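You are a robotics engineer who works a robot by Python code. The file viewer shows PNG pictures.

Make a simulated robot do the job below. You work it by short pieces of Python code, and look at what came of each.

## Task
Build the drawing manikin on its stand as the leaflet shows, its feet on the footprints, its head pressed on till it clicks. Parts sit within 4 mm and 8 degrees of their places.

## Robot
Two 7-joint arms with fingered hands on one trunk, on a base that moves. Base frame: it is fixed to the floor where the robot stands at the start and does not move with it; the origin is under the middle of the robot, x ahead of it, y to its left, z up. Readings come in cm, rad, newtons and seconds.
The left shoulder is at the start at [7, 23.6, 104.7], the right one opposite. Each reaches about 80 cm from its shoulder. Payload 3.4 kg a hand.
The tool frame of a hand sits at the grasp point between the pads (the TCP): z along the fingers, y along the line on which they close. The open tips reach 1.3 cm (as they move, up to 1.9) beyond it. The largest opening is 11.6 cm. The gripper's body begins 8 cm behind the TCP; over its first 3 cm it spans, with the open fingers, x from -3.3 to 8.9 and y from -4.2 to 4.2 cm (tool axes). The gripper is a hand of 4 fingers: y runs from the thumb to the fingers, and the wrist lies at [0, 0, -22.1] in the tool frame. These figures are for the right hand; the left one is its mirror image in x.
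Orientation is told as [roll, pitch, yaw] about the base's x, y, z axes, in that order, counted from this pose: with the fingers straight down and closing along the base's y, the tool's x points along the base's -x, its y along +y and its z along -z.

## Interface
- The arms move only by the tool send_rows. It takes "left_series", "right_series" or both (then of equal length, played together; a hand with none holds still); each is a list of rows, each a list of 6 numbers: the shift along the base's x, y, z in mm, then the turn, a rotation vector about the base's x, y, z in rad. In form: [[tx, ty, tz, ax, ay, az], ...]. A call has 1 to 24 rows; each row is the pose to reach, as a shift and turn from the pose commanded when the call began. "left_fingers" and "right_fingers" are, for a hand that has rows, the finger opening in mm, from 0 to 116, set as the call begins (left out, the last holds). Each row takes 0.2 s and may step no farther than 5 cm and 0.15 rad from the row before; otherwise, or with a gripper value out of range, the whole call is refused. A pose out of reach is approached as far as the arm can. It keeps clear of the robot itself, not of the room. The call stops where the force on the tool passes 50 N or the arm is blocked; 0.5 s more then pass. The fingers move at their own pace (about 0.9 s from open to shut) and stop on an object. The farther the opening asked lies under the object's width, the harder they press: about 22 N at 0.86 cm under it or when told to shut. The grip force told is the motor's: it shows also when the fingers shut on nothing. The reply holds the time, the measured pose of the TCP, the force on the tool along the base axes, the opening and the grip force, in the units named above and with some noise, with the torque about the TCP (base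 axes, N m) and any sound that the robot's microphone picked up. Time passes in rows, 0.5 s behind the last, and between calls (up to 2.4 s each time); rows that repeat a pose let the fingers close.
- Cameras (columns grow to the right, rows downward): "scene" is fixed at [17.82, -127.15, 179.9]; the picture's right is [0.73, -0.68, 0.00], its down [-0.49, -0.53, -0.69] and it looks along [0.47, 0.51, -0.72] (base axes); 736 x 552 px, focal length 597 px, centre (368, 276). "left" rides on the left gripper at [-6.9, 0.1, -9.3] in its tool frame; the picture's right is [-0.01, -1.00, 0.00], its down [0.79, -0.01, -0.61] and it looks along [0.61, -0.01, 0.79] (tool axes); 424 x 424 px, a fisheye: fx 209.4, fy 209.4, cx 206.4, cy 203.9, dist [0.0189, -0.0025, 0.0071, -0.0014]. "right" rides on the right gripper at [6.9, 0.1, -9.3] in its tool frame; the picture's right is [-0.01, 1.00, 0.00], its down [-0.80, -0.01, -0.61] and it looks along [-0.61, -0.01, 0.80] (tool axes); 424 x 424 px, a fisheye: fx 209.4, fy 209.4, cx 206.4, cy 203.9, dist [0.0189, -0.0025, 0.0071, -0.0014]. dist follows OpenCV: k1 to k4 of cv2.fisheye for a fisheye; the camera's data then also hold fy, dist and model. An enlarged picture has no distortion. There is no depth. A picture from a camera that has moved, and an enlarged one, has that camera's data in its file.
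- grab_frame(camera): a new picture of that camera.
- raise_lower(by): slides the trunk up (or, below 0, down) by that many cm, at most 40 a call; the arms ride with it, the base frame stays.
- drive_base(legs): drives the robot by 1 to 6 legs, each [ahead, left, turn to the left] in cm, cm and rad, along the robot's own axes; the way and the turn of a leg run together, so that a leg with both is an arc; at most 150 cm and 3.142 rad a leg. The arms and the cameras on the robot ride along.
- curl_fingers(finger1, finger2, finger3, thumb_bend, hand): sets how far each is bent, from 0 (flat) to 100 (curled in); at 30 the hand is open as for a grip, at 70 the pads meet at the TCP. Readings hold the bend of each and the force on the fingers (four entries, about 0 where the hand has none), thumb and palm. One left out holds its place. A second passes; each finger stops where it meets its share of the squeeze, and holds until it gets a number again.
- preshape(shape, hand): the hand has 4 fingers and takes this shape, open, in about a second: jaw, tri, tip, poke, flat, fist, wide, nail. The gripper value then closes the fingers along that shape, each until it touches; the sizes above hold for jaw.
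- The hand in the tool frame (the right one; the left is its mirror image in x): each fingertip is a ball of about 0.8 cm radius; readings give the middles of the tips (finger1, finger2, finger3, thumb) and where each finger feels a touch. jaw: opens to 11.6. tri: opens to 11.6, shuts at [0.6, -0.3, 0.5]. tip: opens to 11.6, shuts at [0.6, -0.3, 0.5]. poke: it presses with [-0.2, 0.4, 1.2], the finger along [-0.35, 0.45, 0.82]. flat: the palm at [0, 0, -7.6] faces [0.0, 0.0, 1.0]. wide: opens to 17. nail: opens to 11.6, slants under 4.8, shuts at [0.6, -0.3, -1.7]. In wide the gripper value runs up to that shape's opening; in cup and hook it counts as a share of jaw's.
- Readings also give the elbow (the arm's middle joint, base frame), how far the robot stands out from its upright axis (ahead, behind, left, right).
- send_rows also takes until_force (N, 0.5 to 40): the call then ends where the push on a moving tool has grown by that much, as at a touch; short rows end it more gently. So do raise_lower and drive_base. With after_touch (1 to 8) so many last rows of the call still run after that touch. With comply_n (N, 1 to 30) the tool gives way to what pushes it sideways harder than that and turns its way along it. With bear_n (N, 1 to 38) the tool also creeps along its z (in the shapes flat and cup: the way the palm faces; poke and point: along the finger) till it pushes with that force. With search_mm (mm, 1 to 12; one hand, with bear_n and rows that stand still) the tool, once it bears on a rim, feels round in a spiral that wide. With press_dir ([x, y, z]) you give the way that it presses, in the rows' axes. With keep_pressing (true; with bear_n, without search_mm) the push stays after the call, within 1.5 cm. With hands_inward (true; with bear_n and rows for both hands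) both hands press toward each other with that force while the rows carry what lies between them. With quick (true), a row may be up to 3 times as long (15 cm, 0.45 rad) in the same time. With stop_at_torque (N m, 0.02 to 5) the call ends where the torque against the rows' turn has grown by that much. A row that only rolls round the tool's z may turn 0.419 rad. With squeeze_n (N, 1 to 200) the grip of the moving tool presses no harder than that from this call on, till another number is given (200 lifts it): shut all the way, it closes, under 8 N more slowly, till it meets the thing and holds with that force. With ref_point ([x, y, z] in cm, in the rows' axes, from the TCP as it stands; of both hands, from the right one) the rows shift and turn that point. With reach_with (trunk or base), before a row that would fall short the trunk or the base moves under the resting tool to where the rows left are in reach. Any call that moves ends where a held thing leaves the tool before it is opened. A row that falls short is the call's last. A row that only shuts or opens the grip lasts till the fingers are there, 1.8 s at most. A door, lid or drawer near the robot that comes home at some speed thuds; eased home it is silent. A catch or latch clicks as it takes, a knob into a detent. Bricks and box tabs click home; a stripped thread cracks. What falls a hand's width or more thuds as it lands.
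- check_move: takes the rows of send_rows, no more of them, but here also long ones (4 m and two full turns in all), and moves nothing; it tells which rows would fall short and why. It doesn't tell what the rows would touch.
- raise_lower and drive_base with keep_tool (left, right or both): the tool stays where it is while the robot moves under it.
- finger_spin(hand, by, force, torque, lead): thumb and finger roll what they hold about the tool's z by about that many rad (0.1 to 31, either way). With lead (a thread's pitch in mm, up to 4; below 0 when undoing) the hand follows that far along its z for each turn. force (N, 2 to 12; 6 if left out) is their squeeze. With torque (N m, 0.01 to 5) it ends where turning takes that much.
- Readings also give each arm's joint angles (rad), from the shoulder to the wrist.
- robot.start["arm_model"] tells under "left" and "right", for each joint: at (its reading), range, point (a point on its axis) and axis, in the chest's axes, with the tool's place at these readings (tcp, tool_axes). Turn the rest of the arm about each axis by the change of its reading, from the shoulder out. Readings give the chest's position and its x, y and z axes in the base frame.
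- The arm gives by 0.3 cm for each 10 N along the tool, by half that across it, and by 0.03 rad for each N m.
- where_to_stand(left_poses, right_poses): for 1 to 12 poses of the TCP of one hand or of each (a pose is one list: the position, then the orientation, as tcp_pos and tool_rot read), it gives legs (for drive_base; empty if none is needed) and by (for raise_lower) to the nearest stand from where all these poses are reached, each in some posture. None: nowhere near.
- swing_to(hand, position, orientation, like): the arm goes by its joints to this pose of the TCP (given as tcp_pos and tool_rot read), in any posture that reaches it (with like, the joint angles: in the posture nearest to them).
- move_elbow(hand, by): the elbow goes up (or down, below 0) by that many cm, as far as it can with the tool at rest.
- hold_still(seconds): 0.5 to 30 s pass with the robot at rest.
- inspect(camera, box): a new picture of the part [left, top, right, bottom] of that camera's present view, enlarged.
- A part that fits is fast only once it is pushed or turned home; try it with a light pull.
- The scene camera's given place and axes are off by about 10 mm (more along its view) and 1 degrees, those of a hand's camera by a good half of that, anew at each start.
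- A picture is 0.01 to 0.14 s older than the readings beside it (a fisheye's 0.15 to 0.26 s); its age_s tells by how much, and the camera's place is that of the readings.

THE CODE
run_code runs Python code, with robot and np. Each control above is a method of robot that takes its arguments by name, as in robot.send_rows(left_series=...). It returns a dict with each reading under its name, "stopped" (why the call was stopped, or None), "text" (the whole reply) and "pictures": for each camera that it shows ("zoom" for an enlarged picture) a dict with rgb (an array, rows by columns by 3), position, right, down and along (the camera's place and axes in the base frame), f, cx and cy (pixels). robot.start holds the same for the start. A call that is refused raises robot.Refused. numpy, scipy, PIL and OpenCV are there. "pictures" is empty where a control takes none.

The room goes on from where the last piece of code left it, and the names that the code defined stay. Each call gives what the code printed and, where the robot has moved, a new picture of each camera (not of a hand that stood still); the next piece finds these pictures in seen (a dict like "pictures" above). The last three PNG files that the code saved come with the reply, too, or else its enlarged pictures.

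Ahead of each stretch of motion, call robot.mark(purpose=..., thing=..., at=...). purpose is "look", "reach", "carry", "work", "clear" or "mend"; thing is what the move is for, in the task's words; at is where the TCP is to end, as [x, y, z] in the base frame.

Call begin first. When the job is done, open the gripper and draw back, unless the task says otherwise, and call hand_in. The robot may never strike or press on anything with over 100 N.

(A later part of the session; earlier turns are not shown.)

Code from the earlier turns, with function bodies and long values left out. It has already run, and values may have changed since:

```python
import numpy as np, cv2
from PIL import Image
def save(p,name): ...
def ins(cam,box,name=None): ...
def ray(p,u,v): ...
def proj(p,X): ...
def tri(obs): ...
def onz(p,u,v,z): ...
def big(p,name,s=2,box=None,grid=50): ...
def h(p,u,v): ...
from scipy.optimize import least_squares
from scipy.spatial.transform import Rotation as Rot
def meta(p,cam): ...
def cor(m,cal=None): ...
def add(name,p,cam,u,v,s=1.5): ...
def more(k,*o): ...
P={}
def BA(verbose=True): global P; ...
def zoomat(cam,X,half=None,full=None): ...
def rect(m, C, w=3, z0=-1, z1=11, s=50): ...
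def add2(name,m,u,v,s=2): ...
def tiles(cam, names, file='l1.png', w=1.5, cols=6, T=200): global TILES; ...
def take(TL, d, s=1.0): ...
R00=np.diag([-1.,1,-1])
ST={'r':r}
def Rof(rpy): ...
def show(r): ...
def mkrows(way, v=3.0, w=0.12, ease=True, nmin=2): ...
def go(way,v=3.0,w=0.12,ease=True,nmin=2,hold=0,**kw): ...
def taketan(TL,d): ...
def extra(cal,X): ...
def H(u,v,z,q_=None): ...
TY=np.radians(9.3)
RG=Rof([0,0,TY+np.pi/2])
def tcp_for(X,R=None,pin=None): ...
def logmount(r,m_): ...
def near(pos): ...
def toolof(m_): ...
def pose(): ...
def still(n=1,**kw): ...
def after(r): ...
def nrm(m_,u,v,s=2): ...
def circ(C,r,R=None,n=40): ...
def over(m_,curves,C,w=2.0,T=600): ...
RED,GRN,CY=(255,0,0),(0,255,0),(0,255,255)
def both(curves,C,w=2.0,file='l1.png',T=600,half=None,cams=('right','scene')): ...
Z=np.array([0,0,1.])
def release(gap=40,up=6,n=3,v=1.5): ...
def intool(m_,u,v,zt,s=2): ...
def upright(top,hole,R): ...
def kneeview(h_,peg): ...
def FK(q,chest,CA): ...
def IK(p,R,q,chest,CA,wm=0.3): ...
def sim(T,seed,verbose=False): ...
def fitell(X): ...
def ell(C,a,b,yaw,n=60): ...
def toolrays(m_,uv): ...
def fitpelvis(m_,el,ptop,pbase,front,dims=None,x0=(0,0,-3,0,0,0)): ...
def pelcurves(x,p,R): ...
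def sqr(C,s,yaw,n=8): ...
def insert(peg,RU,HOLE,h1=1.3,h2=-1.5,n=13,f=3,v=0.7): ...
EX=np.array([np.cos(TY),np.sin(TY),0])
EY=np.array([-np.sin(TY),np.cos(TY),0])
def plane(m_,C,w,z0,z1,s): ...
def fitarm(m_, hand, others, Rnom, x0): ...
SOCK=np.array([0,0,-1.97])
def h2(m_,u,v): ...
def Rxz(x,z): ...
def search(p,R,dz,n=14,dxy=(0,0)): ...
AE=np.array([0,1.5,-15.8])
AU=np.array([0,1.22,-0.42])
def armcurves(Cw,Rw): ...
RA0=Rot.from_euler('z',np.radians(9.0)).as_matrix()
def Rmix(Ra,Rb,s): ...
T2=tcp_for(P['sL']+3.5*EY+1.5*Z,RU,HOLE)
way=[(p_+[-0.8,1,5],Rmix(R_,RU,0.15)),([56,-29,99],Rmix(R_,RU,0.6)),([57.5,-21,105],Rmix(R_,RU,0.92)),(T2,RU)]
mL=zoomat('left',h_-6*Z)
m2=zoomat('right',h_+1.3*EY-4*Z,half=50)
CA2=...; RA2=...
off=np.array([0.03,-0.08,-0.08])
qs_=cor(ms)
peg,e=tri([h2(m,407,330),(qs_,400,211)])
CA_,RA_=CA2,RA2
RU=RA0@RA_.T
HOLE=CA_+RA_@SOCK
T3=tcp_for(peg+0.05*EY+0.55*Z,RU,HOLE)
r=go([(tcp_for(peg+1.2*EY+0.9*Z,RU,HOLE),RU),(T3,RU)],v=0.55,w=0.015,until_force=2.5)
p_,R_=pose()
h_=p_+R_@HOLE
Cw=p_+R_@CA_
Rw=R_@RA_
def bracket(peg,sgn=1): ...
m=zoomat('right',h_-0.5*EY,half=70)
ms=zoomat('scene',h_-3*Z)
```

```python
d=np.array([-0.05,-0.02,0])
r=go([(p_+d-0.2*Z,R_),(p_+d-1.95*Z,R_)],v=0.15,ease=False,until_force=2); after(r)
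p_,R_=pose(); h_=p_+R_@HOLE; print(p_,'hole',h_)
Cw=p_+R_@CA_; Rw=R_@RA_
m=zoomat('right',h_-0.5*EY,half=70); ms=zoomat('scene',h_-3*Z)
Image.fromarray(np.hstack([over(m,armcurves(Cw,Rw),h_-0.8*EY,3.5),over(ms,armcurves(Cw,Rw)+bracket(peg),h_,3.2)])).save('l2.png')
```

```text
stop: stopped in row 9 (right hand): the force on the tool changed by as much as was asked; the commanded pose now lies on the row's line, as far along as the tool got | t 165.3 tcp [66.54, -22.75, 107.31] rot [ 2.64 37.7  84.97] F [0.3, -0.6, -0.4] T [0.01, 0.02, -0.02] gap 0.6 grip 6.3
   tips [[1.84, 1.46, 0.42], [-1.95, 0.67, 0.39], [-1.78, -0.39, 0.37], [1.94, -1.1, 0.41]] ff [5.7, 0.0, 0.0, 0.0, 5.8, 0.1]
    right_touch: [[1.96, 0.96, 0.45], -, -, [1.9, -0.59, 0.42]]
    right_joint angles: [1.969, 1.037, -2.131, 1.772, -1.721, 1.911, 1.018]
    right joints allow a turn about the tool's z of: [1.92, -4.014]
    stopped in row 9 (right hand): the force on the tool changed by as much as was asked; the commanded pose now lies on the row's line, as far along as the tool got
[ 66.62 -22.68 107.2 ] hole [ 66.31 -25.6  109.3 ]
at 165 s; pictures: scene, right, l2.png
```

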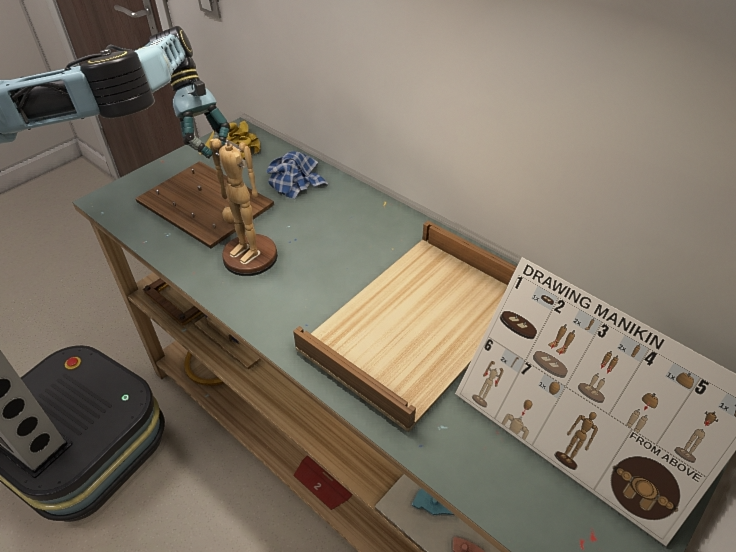

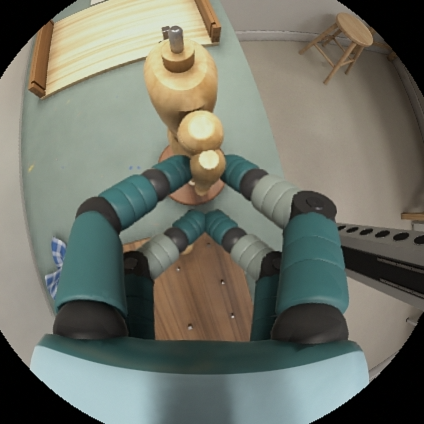

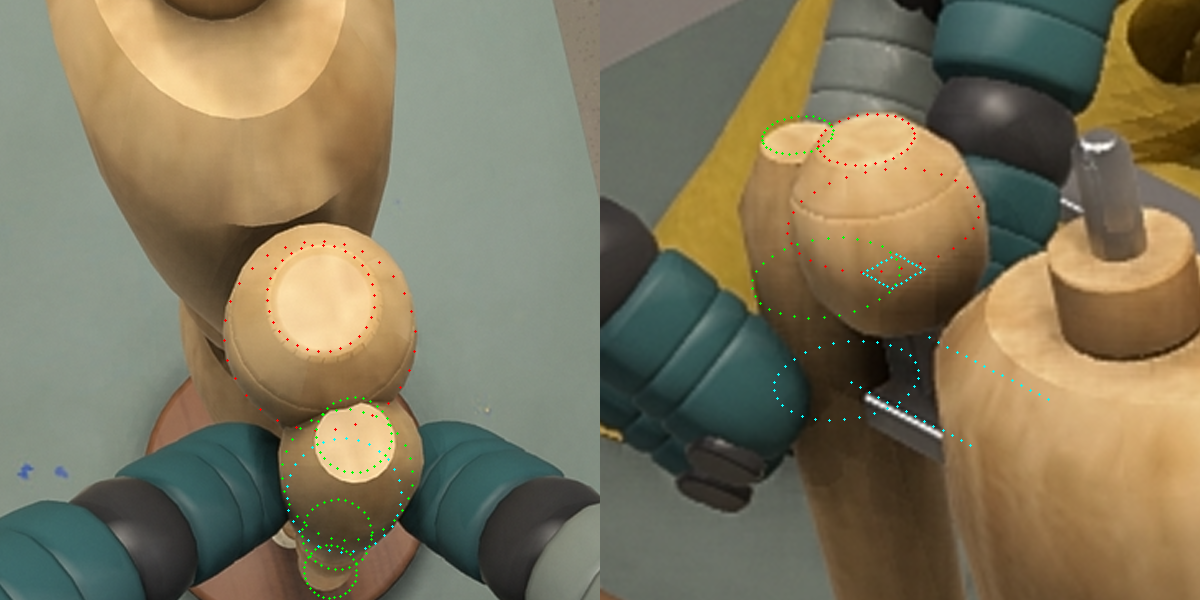

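```python
r=go([(p_-1.1*Z,R_)],v=0.15,ease=False,until_force=3); after(r)
p_,R_=pose(); h_=p_+R_@HOLE; print(p_,'hole',h_)
Cw=p_+R_@CA_; Rw=R_@RA_
m=zoomat('right',h_-0.5*EY,half=70); ms=zoomat('scene',h_-3*Z)
Image.fromarray(np.hstack([over(m,armcurves(Cw,Rw),h_-0.8*EY,3.5),over(ms,armcurves(Cw,Rw)+bracket(peg),h_,3.2)])).save('l2.png')
```

```text
stop: None | t 167.3 tcp [66.59, -22.6, 106.14] rot [ 2.64 37.7  84.97] F [-0.7, 0.2, 0.3] T [0.0, 0.0, 0.0] gap 0.6 grip 6.2
   tips [[1.84, 1.46, 0.42], [-1.95, 0.67, 0.39], [-1.78, -0.39, 0.37], [1.94, -1.1, 0.41]] ff [5.9, 0.0, 0.0, 0.1, 5.8, 0.0]
    right_touch: [[1.91, 1.03, 0.57], -, -, [1.85, -0.61, 0.42]]
    right_joint angles: [1.944, 1.033, -2.136, 1.772, -1.73, 1.89, 1.03]
    right joints allow a turn about the tool's z of: [1.92, -4.014]
[ 66.52 -22.74 106.24] hole [ 66.21 -25.65 108.34]
at 167 s; pictures: scene, right, l2.png
```

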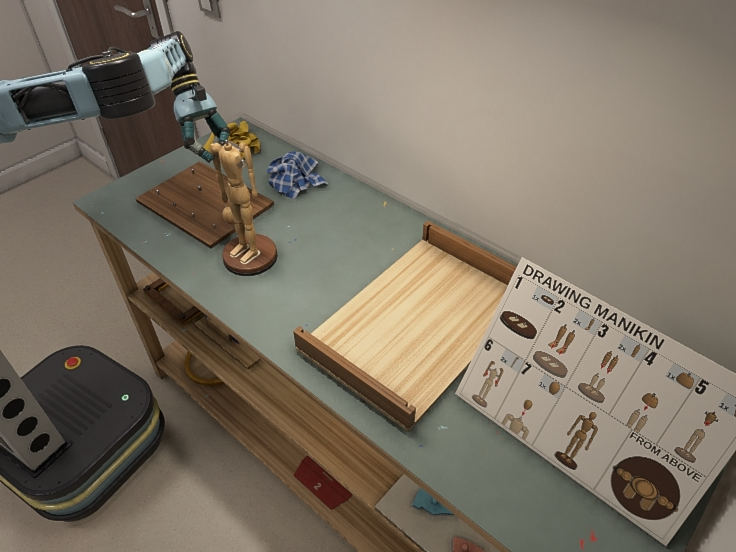

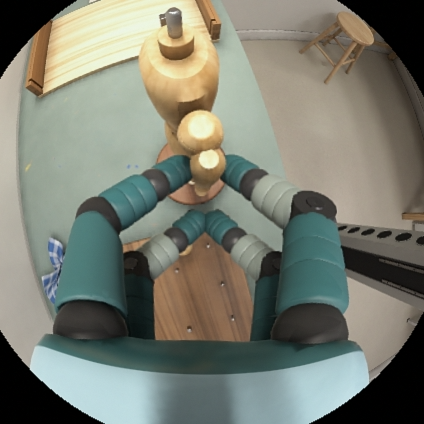

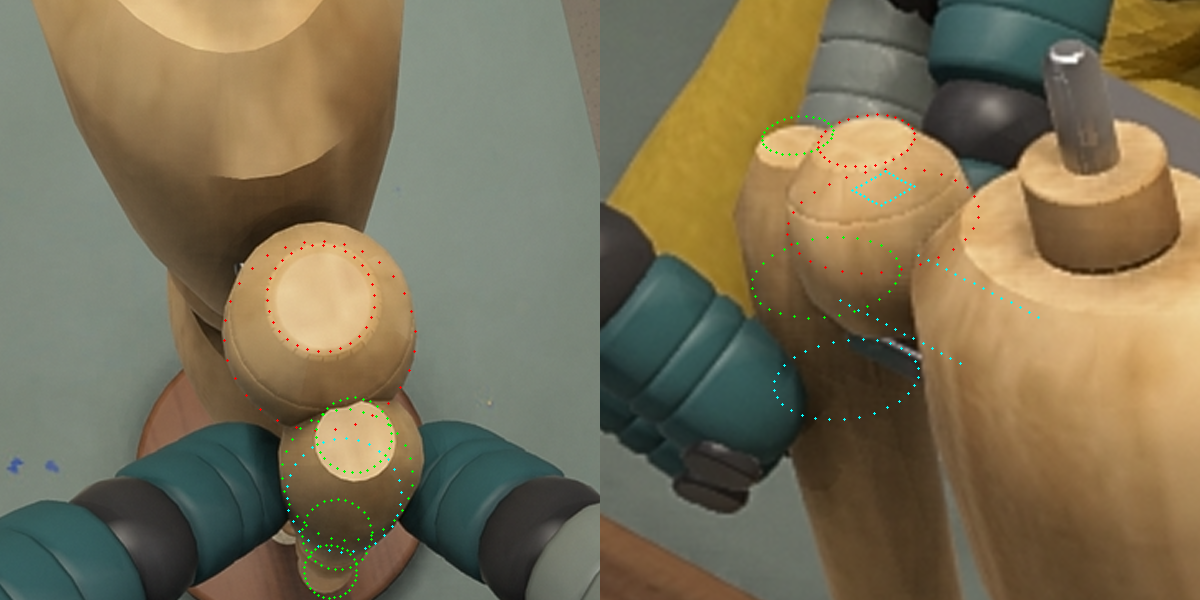

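```python
robot.mark(purpose='clear',thing='first arm',at=(p_-6*R_[:,2]).tolist())
rows=[[0]*6]*3+mkrows([(p_-6*R_[:,2],R_)],v=1.5)
r=robot.send_rows(right_series=rows,right_fingers=34); ST['r']=r; show(r); after(r)
mA=zoomat('right',P['sL']+0.3*EY,half=50); big(mA,'l1.png')
ms=zoomat('scene',P['sL']-6*Z-3*EY,half=70); save(ms,'l2.png')
```

```text
stop: None | t 170.2 tcp [67.16, -19.0, 110.93] rot [ 2.64 37.7  84.97] F [0.4, -0.4, 0.7] T [0.0, -0.01, 0.01] gap 3.52 grip 0.1
   tips [[1.92, 2.64, 0.5], [-1.91, 2.33, 0.39], [-1.94, -2.49, 0.52], [1.85, -2.43, 0.41]] ff [0.1, 0.1, 0.0, 0.0, 0.0, 0.0]
    right_joint angles: [1.988, 0.934, -2.058, 1.723, -1.637, 1.991, 1.044]
    right joints allow a turn about the tool's z of: [1.92, -4.014]
at 170 s; pictures: scene, right, l1.png, l2.png
```

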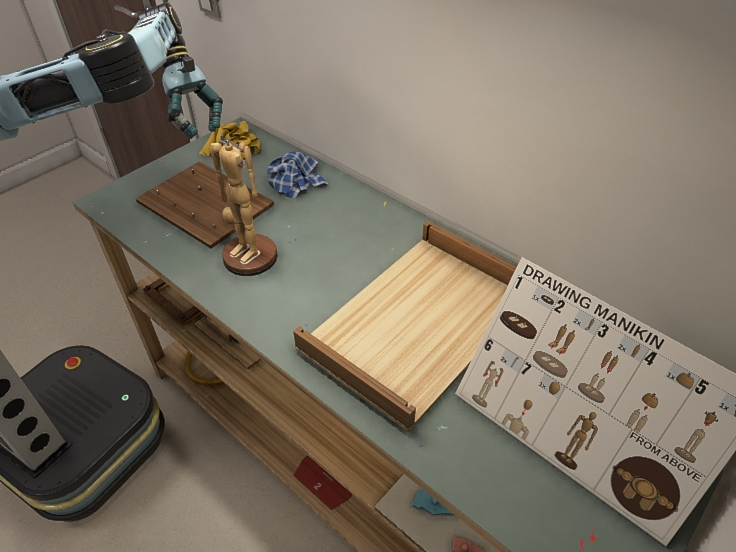

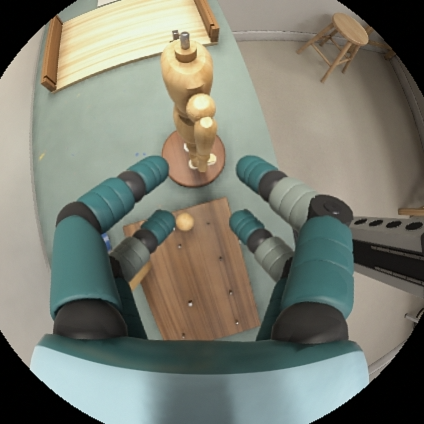

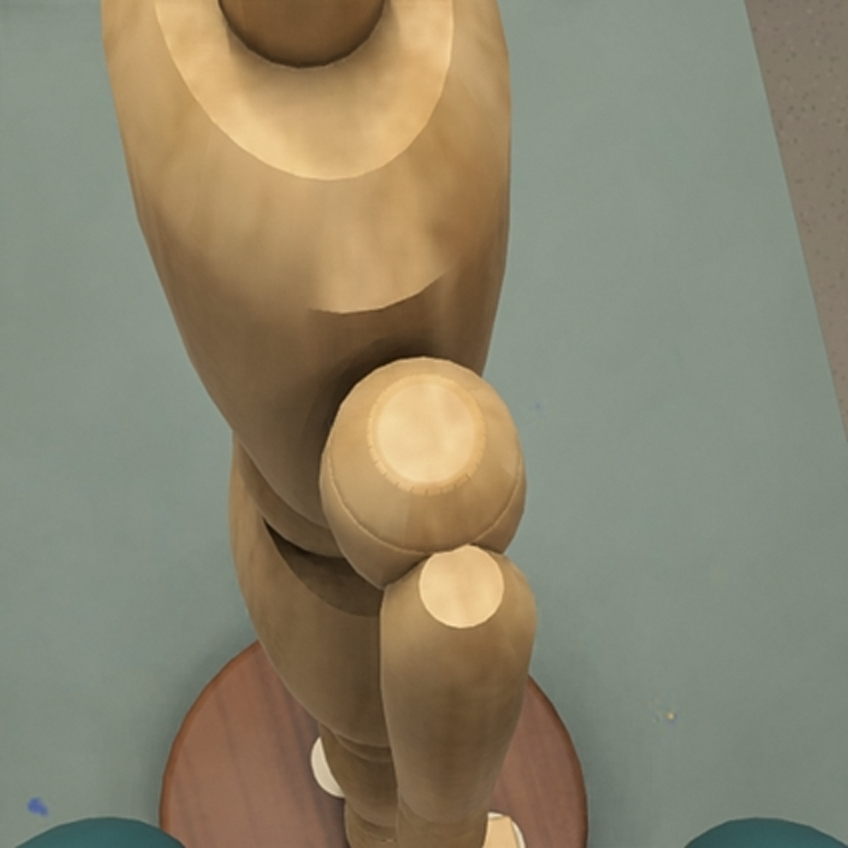

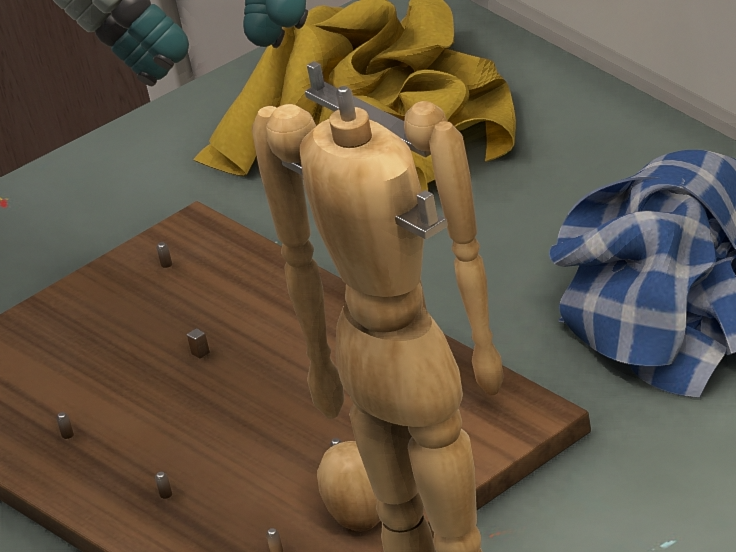

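```python
fitarm(mA,dict(B=(427,430),U=(461,586),ball=[(319,480),(526,480)]),[(ms,np.zeros(3),287,111),(ms,AU,267,112),(ms,AE,331,416)],RA0,P['sL']+0.7*Z)
PIN2=np.array([-1.9,0.05,0.45])
G=np.array([79.46,-12.44,98.5])-1.3*EY-3.3*Z; T1=tcp_for(G,RG,PIN2); p0,R0_=pose()
robot.mark(purpose='reach',thing='second arm',at=T1.tolist())
way=[(p0+[4,2,0],Rmix(R0_,RG,0.4)),(T1+[-1,0,10],RG),(T1+6*Z,RG)]
t=robot.check_move(right_series=mkrows(way+[(T1,RG)]))['text']; print(t)
if t.startswith('every'):
    r=go(way,v=2.2,w=0.1); after(r); print(pose()[0],T1)
    m=zoomat('right',G+2*Z,half=40); big(m,'l1.png')
    ms=zoomat('scene',G-4*Z); save(ms,'l2.png')
```

```text
C [ 66.35 -25.39 110.39] rot [-1.22  0.27  0.46] offs [-0.04 -0.12 -0.19  0.    0.    0.  ] maxres 1.9 in tool [4.83 0.03 4.24]
every row is in reach
right fingertips at the last pose, as now bent (base frame): [[77.7, -17.9, 95.3], [77.3, -14.1, 95.4], [82.2, -13.3, 95.3], [82.8, -17.0, 95.4]]
stop: None | t 172.8 tcp [79.86, -15.55, 101.72] rot [ 0.17 -0.06 99.47] F [0.6, 0.3, 0.2] T [0.0, -0.03, -0.01] gap 3.52 grip 0.1
   tips [[1.92, 2.64, 0.5], [-1.85, 2.51, 0.36], [-1.94, -2.49, 0.52], [1.85, -2.43, 0.41]] ff [0.1, 0.1, 0.0, 0.1, 0.0, 0.0]
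    right_joint angles: [1.688, 0.873, -1.878, 1.119, -1.407, 1.41, 0.325]
    right joints allow a turn about the tool's z of: [2.618, -3.316]
[ 79.87 -15.52 101.63] [ 80.03 -15.59  95.65]
at 173 s; pictures: scene, right, l1.png, l2.png
```

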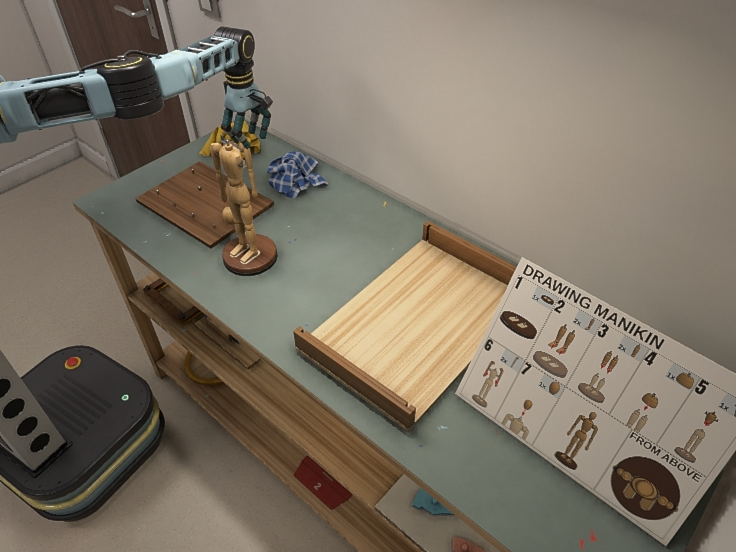

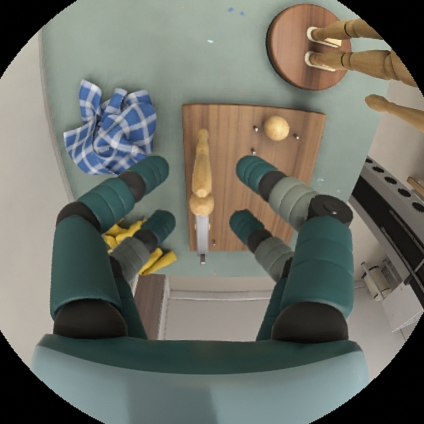

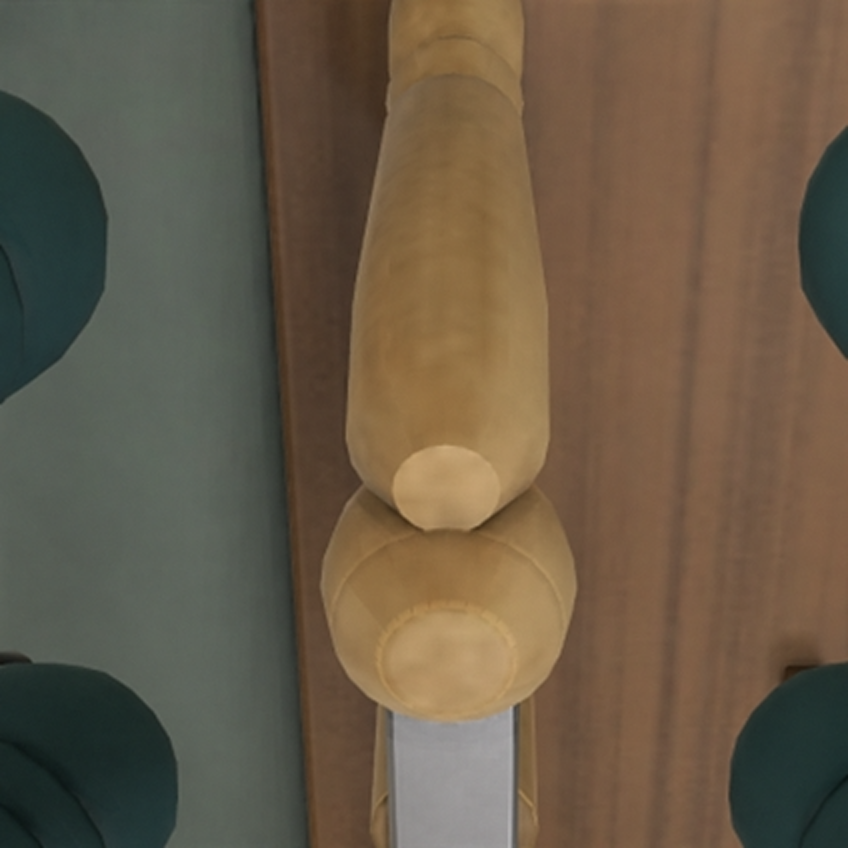

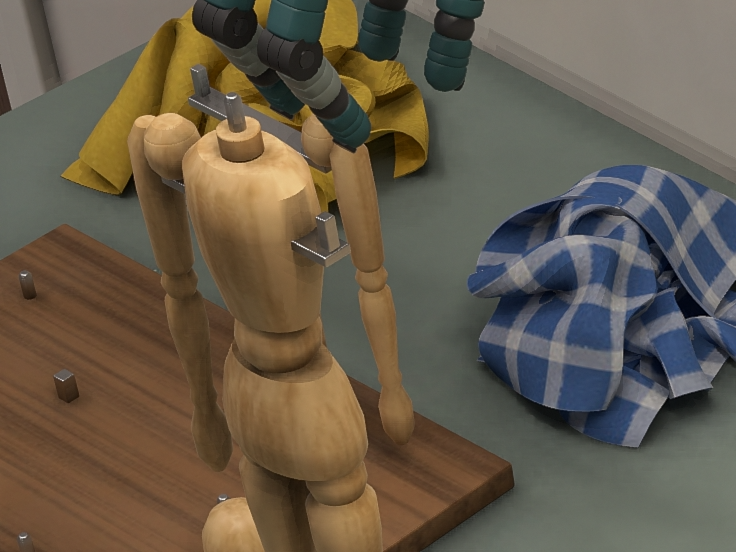

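```python
RAR=Rot.from_euler('z',np.radians(189.0)).as_matrix()
p_,R_=toolof(m); mh=m
CA_,RA_=fitarm(m,dict(B=(448,661),U=(446,488),ball=[(320,590),(577,590)]),[(ms,AE,401,443)],RAR,np.array([79.46,-12.44,98.5]))
Cw=p_+R_@CA_; Rw=R_@RA_
G=Cw+Rw@[0,1.3,-3.3]; T1=tcp_for(G,RG,PIN2); print(T1)
r=go([(T1+3.5*Z,RG),(T1,RG)],v=1.2,until_force=4); after(r); print(pose()[0],T1)
m0=zoomat('right',G+0.3*Z,half=55); big(m0,'l1.png')
ms=zoomat('scene',G-4*Z); save(ms,'l2.png')
```

```text
C [ 79.37 -12.71  98.64] rot [0.24 0.25 0.49] offs [-0.02 -0.04 -0.07  0.    0.    0.  ] maxres 1.2 in tool [-2.86  0.02  2.99]
[ 79.93 -15.84  95.78]
stop: None | t 175.9 tcp [80.11, -15.75, 96.03] rot [-0.23 -0.06 99.06] F [0.0, 0.5, 0.0] T [-0.02, -0.04, 0.03] gap 3.52 grip 0.0
   tips [[1.92, 2.64, 0.5], [-1.85, 2.51, 0.36], [-1.94, -2.49, 0.52], [1.85, -2.43, 0.41]] ff [0.0, 0.0, 0.0, 0.0, 0.0, 0.0]
    right_joint angles: [1.567, 0.845, -1.883, 1.061, -1.417, 1.29, 0.305]
    right joints allow a turn about the tool's z of: [2.618, -3.316]
[ 80.12 -15.89  95.86] [ 79.93 -15.84  95.78]
at 176 s; pictures: scene, right, l1.png, l2.png
```

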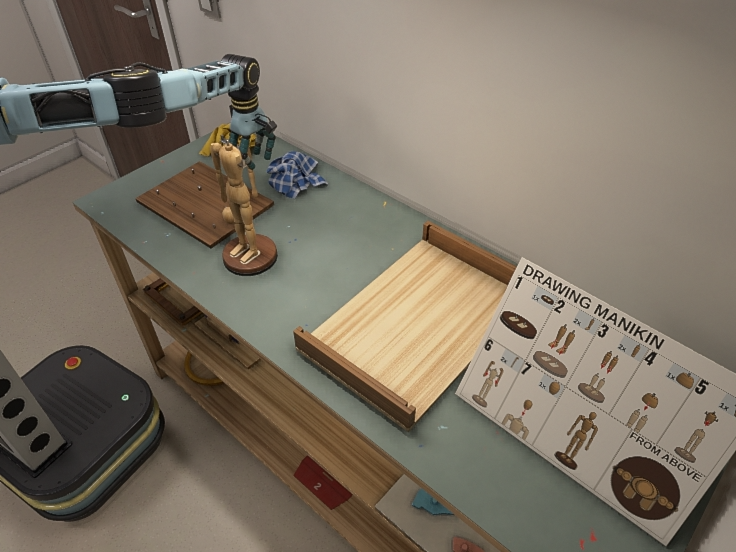

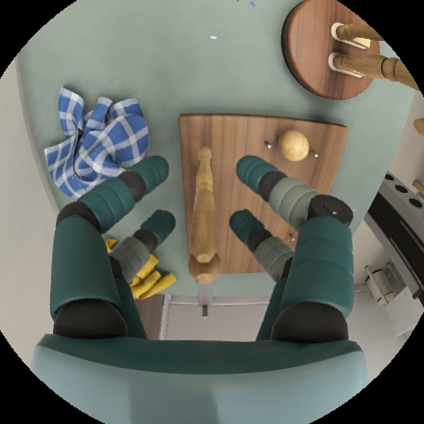

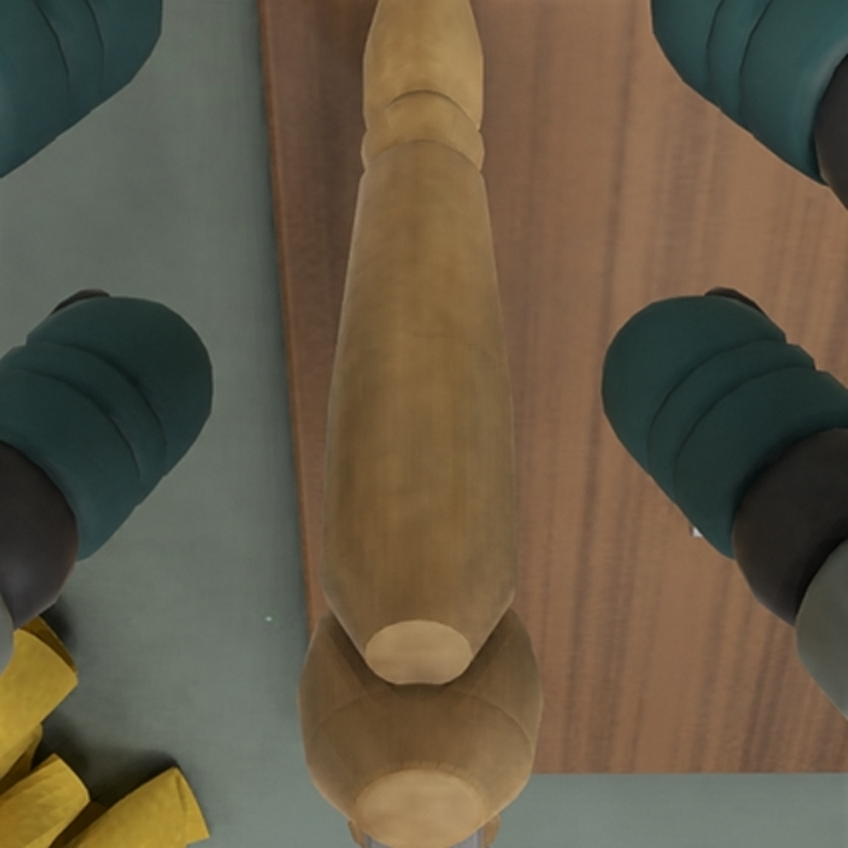

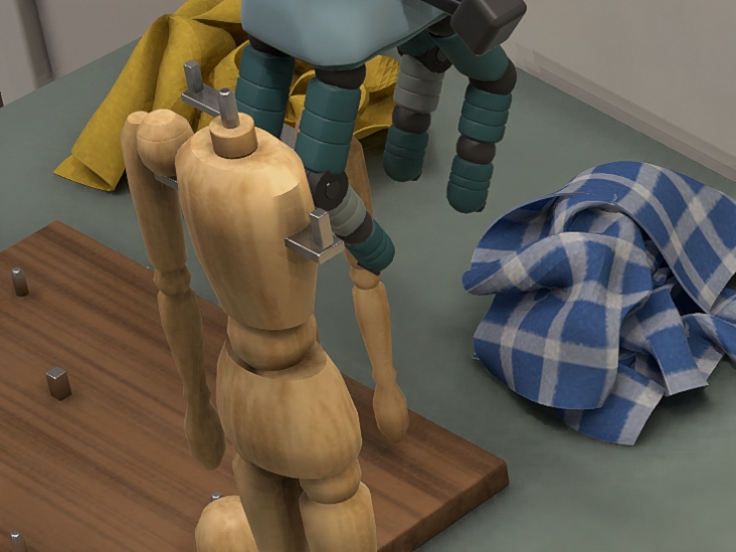

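```python
Ut=tri([h2(mh,446,488),h2(m0,418,652)]); Bt=tri([h2(mh,448,661),h2(m0,418,808)]); print(Ut,Bt)
p_,R_=toolof(m0)
CA_,RA_=fitarm(m0,dict(B=(418,808),U=(418,652),ball=[(298,712),(542,712)]),[(ms,AE,396,441)],RAR,Cw)
print('pinch in arm frame',RA_.T@(PIN2-CA_)); print('U in tool',R_.T@(Ut[0]-p_),CA_+RA_@AU,'with z=98.1:',R_.T@(H(418,652,98.1,cor(m0))-p_))
print('tips in image',proj(cor(m0),[p_+R_@np.array(t) for t in r['right_fingertips'][1:3]])*2, 'limb',proj(cor(m0),p_+R_@(CA_+RA_@[0,1.3,-3.2]))*2)
```

```text
(array([ 79.57, -13.89,  98.15]), [0.0, 0.0]) (array([ 79.38, -12.71,  98.67]), [0.01, 0.01])
C [ 79.39 -12.76  98.67] rot [0.67 0.38 0.19] offs [ 0.03 -0.1  -0.1   0.    0.    0.  ] maxres 1.9 in tool [-3.21  0.21 -2.81]
pinch in arm frame [-0.19  1.35 -3.24]
U in tool [-2.07  0.21 -2.29] [-1.99  0.21 -2.38] with z=98.1: [-2.13  0.21 -2.24]
tips in image [[681.37 389.54]
 [114.66 385.9 ]] limb [[421.99 394.71]]
at 176 s; pictures: none, as the robot has not moved
```

```python
d=R_@np.array([-0.05,0.12,0])
r=go([(p_+d,R_)],hold=5,right_fingers=0,squeeze_n=6); after(r)
mref=zoomat('right',G+0.8*Z,half=60); big(mref,'l1.png')
ff=r['right_finger forces']
if min(ff[1],ff[2])>2.5:
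    p0,R0_=pose()
    robot.mark(purpose='carry',thing='second arm',at=[68.0,-36.4,107.5])
    r=go([(p0+[0,0,2.4],R0_)],v=0.5,until_force=4); after(r)
    m=zoomat('right',G+3.2*Z,half=60); big(m,'l2.png')
    ms=zoomat('scene',G-2*Z); save(ms,'l3.png')
```

```text
stop: None | t 179.0 tcp [79.92, -16.03, 95.89] rot [-0.23  0.   98.95] F [1.8, -1.2, -0.5] T [-0.03, 0.04, -0.04] gap 0.09 grip 5.9
   tips [[1.86, 0.47, 0.54], [-1.93, 1.31, 0.42], [-1.91, -1.31, 0.43], [1.92, -0.63, 0.37]] ff [0.0, 5.4, 6.3, 0.0, 0.1, 0.1]
    right_mean force: [1.08, -1.18, -0.75]
    right_touch: [-, [-2.0, 0.7, 0.54], [-1.95, -0.81, 0.49], -]
    right_joint angles: [1.571, 0.853, -1.885, 1.079, -1.422, 1.29, 0.316]
    right joints allow a turn about the tool's z of: [2.618, -3.316]
stop: None | t 180.8 tcp [79.93, -15.8, 98.33] rot [-0.23 -0.06 99.06] F [-0.4, 0.0, -1.0] T [0.02, -0.02, 0.03] gap 0.09 grip 5.9
   tips [[1.86, 0.47, 0.54], [-1.93, 1.31, 0.42], [-1.91, -1.31, 0.43], [1.92, -0.63, 0.37]] ff [0.1, 5.6, 5.6, 0.1, 0.0, 0.0]
    right_touch: [-, [-1.95, 0.71, 0.48], [-1.98, -0.74, 0.5], -]
    right_joint angles: [1.613, 0.867, -1.873, 1.1, -1.422, 1.337, 0.321]
    right joints allow a turn about the tool's z of: [2.618, -3.316]
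at 181 s; pictures: scene, right, l1.png, l2.png, l3.png
```

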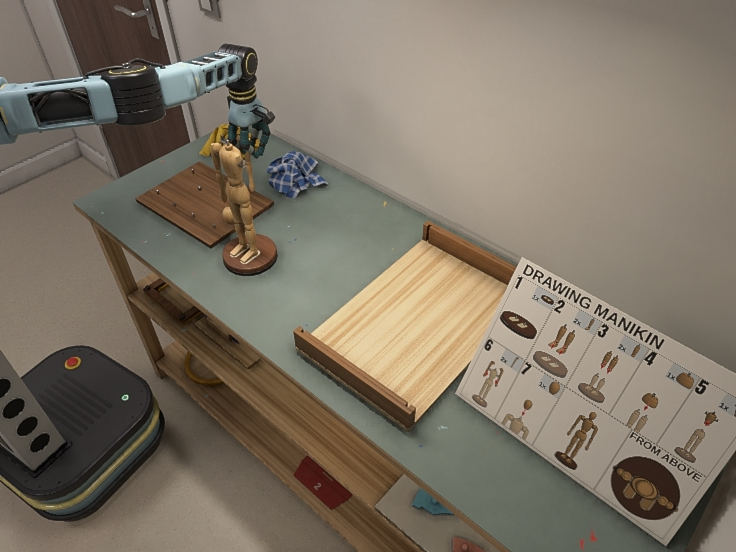

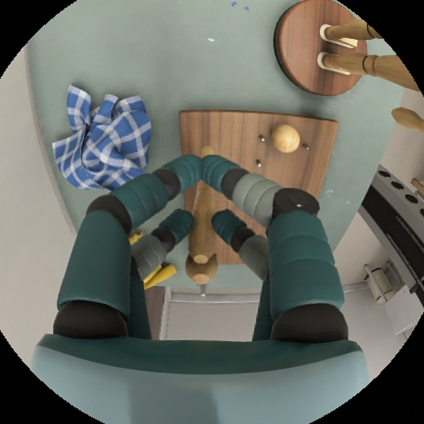

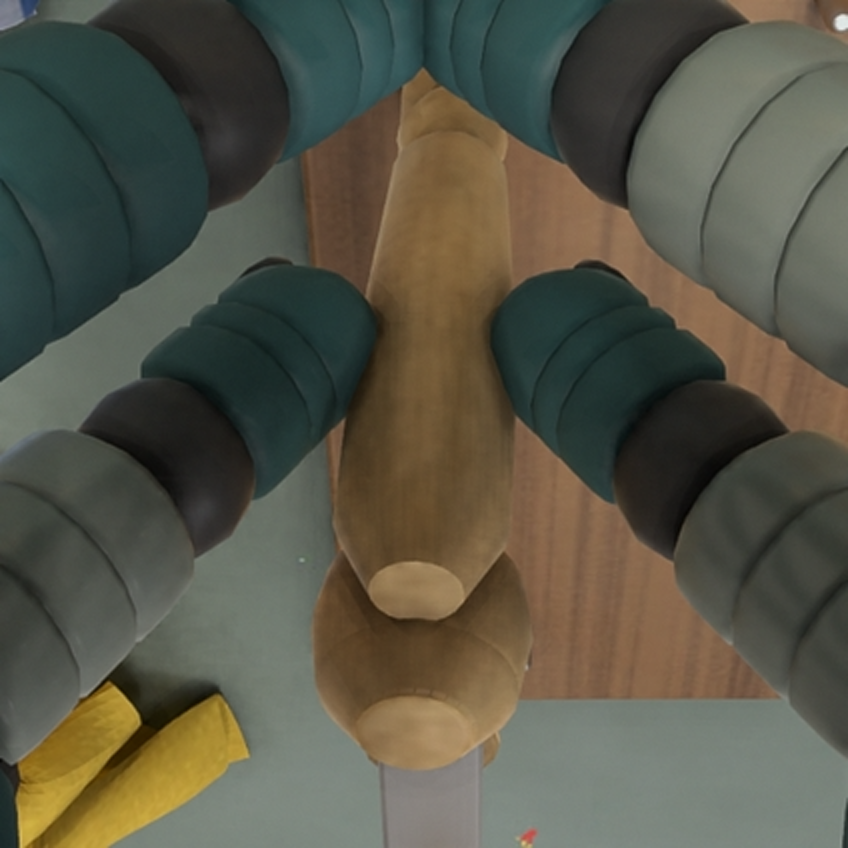

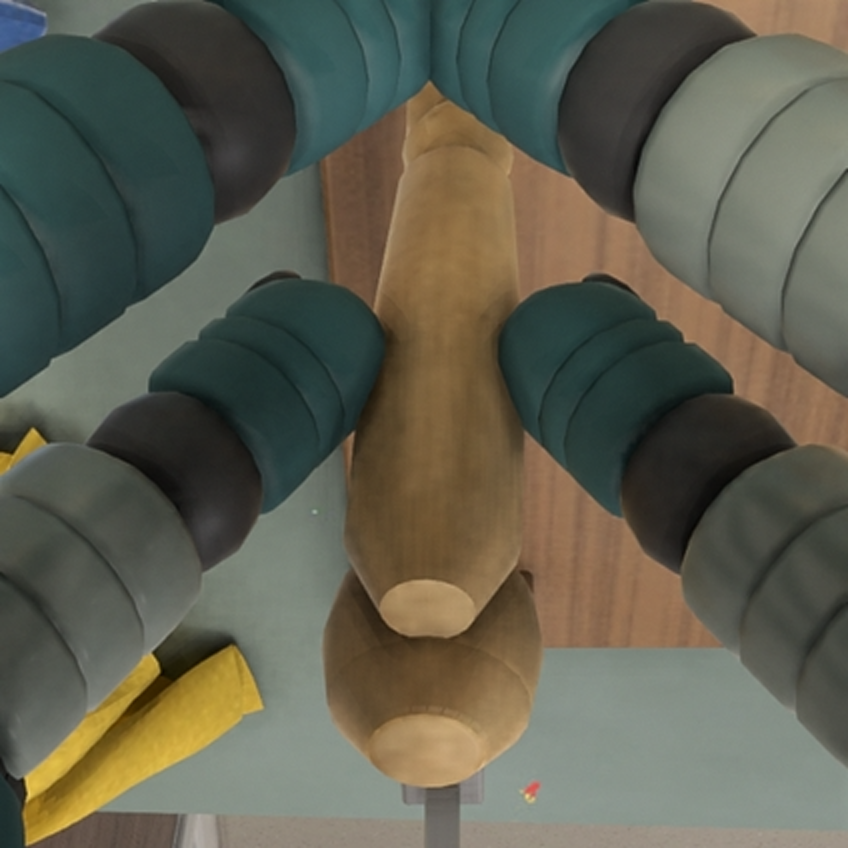

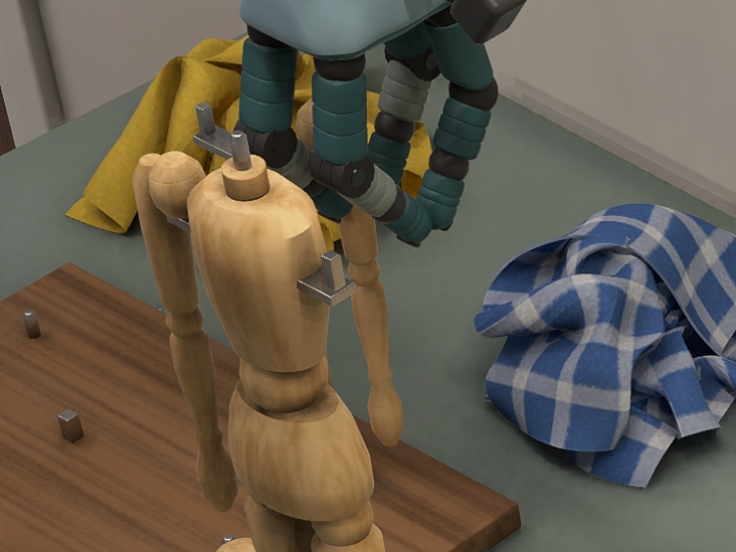

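```python
def fitarm2(m_,hand,others,Rnom,x0,zsig=0.3):
    p,R=toolof(m_); q=cor(m_)
    def dist(v_,X,u,v): o,d=ray(v_,u,v); return np.cross(X-o,d)
    def f(x):
        Ra=Rot.from_rotvec(x[3:6]).as_matrix()@Rnom; C=x[:3]; out=[]
        for k,pt in (('B',np.zeros(3)),('U',AU)): out+=list(dist(q,C+Ra@pt,*(np.array(hand[k])/2-.25))/0.02)
        for key,pt,rad,sg in (('ball',[0,0,-.98],ST['rball'],.015),('elbow',[0,1.37,-7.3],.64,.04),('egg',[0,1.5,-14.4],.7,.06)):
            for uv in hand.get(key,[]): out.append((np.linalg.norm(dist(q,C+Ra@pt,*(np.array(uv)/2-.25)))-rad)/sg)
        for v_,pt,u,v in others: out+=list(dist(cor(v_),C+Ra@pt+x[6:9],u,v)/0.05)
        return np.r_[out,x[6:9]/0.15,x[3:6]/0.3,(x[2]-x0[2])/zsig]
    s=least_squares(f,np.r_[x0,np.zeros(6)]); x=s.x; Ra=Rot.from_rotvec(x[3:6]).as_matrix()@Rnom
    print('C',x[:3],'rot',np.degrees(x[3:6]),'offs',x[6:],'maxres',np.abs(s.fun).max().round(1),'in tool',R.T@(x[:3]-p)); ST['off']=x[6:9]
    return R.T@(x[:3]-p),R.T@Ra
p_,R_=toolof(m)
CA_,RA_=fitarm2(m,dict(B=(427,749),U=(428,608),ball=[(323,655),(543,655)],elbow=[(404,152),(513,152)]),[(ms,AE,390,444)],RAR,p_+R_@CA_,0.1)
RU=RAR@RA_.T; HOLE=CA_+RA_@SOCK; print(HOLE,np.degrees(Rot.from_matrix(RU@R00.T).as_euler('xyz')))
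T2=tcp_for(P['sR']+2.8*EX-0.7*EY+1.1*Z,RU,HOLE); print(T2)
way=[(p_+[0,-2.0,1.0],R_),([78.5,-27,106],RU),(T2+[3.5,-0.3,0.3],RU),(T2,RU)]
t=robot.check_move(right_series=mkrows(way+[(tcp_for(P['sR']-1.3*Z,RU,HOLE),RU)],v=2.2))['text']; print(t)
if t.startswith('every'):
    r=go(way,v=1.8); after(r)
    p_,R_=pose(); h_=p_+R_@HOLE; print(p_,T2,'hole',h_)
    m=zoomat('right',h_-1.0*EX-1.3*EY-0.6*Z,half=65); big(m,'l1.png')
    ms=zoomat('scene',h_-6*Z,half=70); save(ms,'l2.png')
```

```text
C [ 79.33 -12.5  101.14] rot [-0.22  2.02  0.11] offs [-0.01 -0.15 -0.18] maxres 1.9 in tool [-3.32  0.02 -2.77]
[-3.32  0.1  -0.8 ] [-2.13 -0.05 99.  ]
[ 71.05 -36.79 109.91]
every row is in reach
right fingertips at the last pose, as now bent (base frame): [[68.1, -38.6, 107.0], [66.7, -35.0, 107.0], [69.2, -34.6, 107.0], [69.1, -38.4, 107.1]]
stop: None | t 185.3 tcp [71.2, -36.86, 109.93] rot [-2.23  0.11 99.06] F [0.2, -0.6, 0.3] T [-0.01, 0.0, 0.01] gap 0.09 grip 5.6
   tips [[1.86, 0.47, 0.54], [-1.93, 1.31, 0.42], [-1.91, -1.31, 0.43], [1.92, -0.63, 0.37]] ff [0.0, 5.5, 5.5, 0.1, 0.0, 0.1]
    right_touch: [-, [-1.97, 0.7, 0.58], [-2.03, -0.66, 0.44], -]
    right_joint angles: [1.946, 1.485, -1.819, 1.37, -1.569, 1.66, -0.01]
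    right joints allow a turn about the tool's z of: [2.967, -2.967]
[ 71.12 -36.99 110.  ] [ 71.05 -36.79 109.91] hole [ 70.46 -33.73 110.78]
at 185 s; pictures: scene, right, l1.png, l2.png
```

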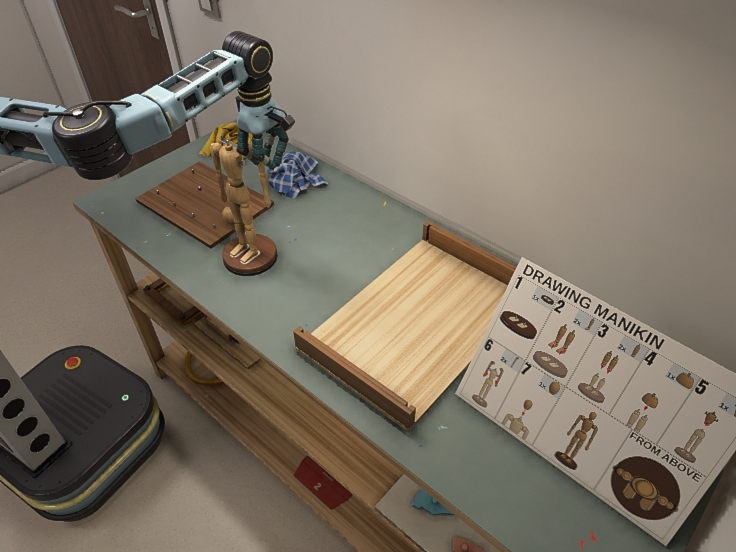

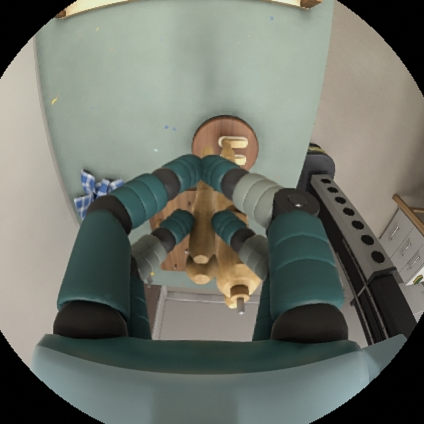

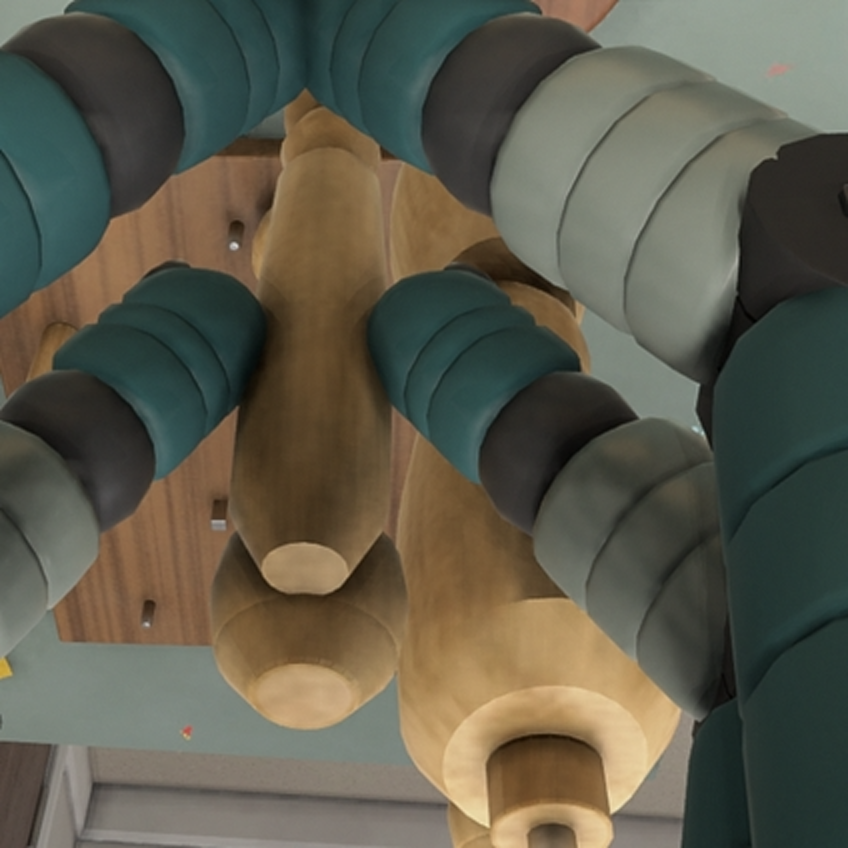

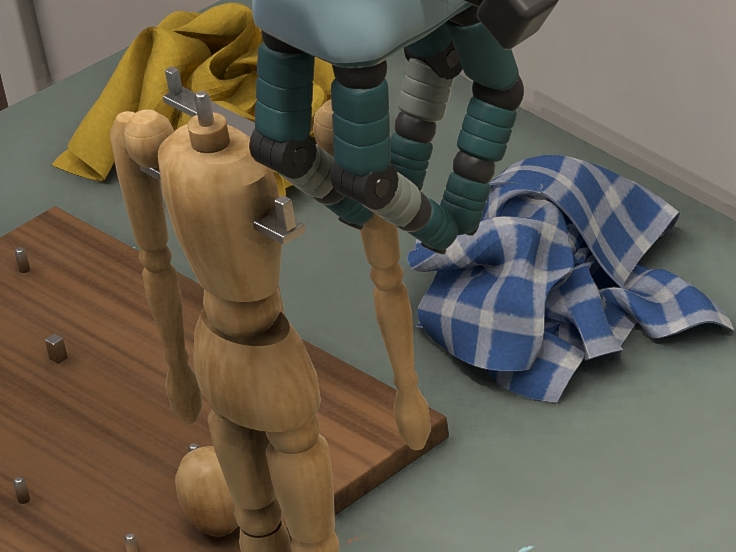

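```python
p_,R_=toolof(m)
CA2,RA2=fitarm2(m,dict(B=(305,695),U=(305,568),ball=[(211,615),(408,607)],elbow=[(281,153),(381,153)]),[(ms,AE,417,448)],RAR,p_+R_@CA_,0.1)
TA=tiles('right',['neck2','emptyF','peg2'],'l1.png',cols=3,T=300); TB=tiles('scene',['neck2','sR'],'l2.png',cols=3,T=300)
TC=tiles('left',['neck2','sR'],'l3.png',cols=3,T=300,w=3)
```

```text
C [ 70.44 -33.64 112.72] rot [-0.1  -0.18  0.24] offs [-0.01 -0.12 -0.14] maxres 2.0 in tool [-3.41  0.04 -2.74]
at 185 s; pictures: l1.png, l2.png, l3.png
```

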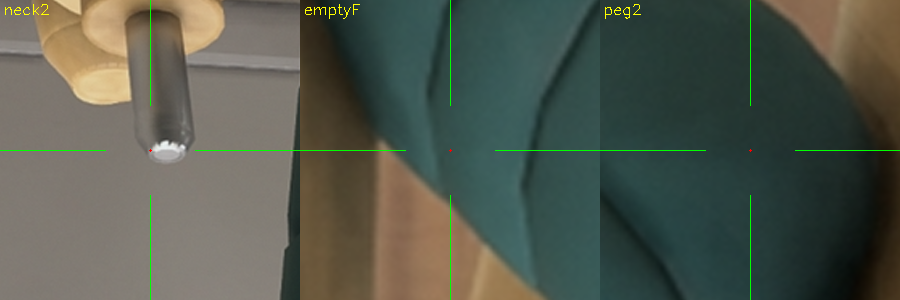

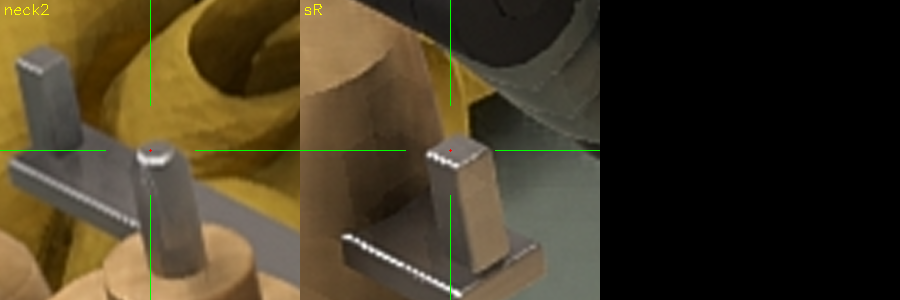

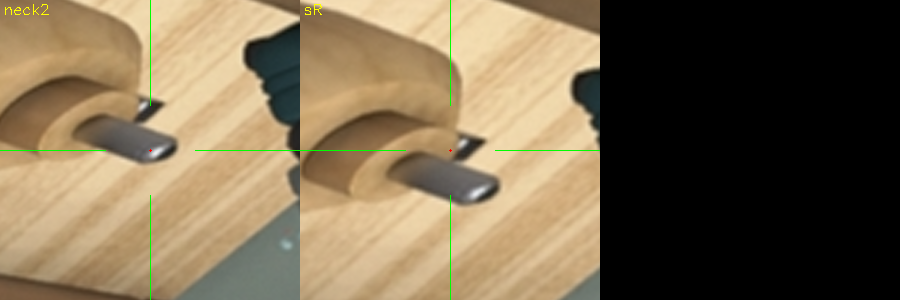

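```python
CA_=(CA_+CA2)/2; RA_=RA2; RU=RAR@RA_.T; HOLE=CA_+RA_@SOCK
peg=np.array([67.43,-33.36,109.62])
T3=tcp_for(peg-0.08*EY+0.55*Z,RU,HOLE)
r=go([(T3+0.6*EX-0.35*EY+0.2*Z,RU),(T3,RU)],v=0.5,until_force=2.5); after(r)
p_,R_=pose(); h_=p_+R_@HOLE; print(p_,T3,'hole',h_)
Cw=p_+R_@CA_; Rw=R_@RA_
m=zoomat('right',h_+0.5*EY,half=75); ms=zoomat('scene',h_-3*Z)
nk=[(circ(P['neck2'],.17,n=16),CY),(circ(P['neck2']-1.33*Z,.74),CY)]
Image.fromarray(np.hstack([over(m,armcurves(Cw,Rw)+bracket(peg,-1)+nk,h_+0.8*EY,4.5),over(ms,armcurves(Cw,Rw)+bracket(P['sR'],-1),h_,3.2)])).save('l2.png'); big(m,'l1.png')
ms2=zoomat('scene',h_-6*Z,half=70); save(ms2,'l3.png')
```

```text
stop: None | t 187.3 tcp [68.14, -36.74, 109.22] rot [-2.23  0.23 99.06] F [-0.4, -0.6, -0.1] T [-0.02, -0.04, 0.01] gap 0.09 grip 6.0
   tips [[1.86, 0.47, 0.54], [-1.93, 1.31, 0.42], [-1.91, -1.31, 0.43], [1.92, -0.63, 0.37]] ff [0.1, 5.4, 5.5, 0.0, 0.0, 0.0]
    right_touch: [-, [-2.01, 0.7, 0.47], [-2.04, -0.66, 0.43], -]
    right_joint angles: [1.944, 1.604, -1.796, 1.532, -1.595, 1.677, 0.037]
    right joints allow a turn about the tool's z of: [2.967, -2.967]
[ 68.09 -36.62 109.25] [ 68.09 -36.74 109.39] hole [ 67.44 -33.31 110.02]
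at 187 s; pictures: scene, right, l2.png, l1.png, l3.png
```

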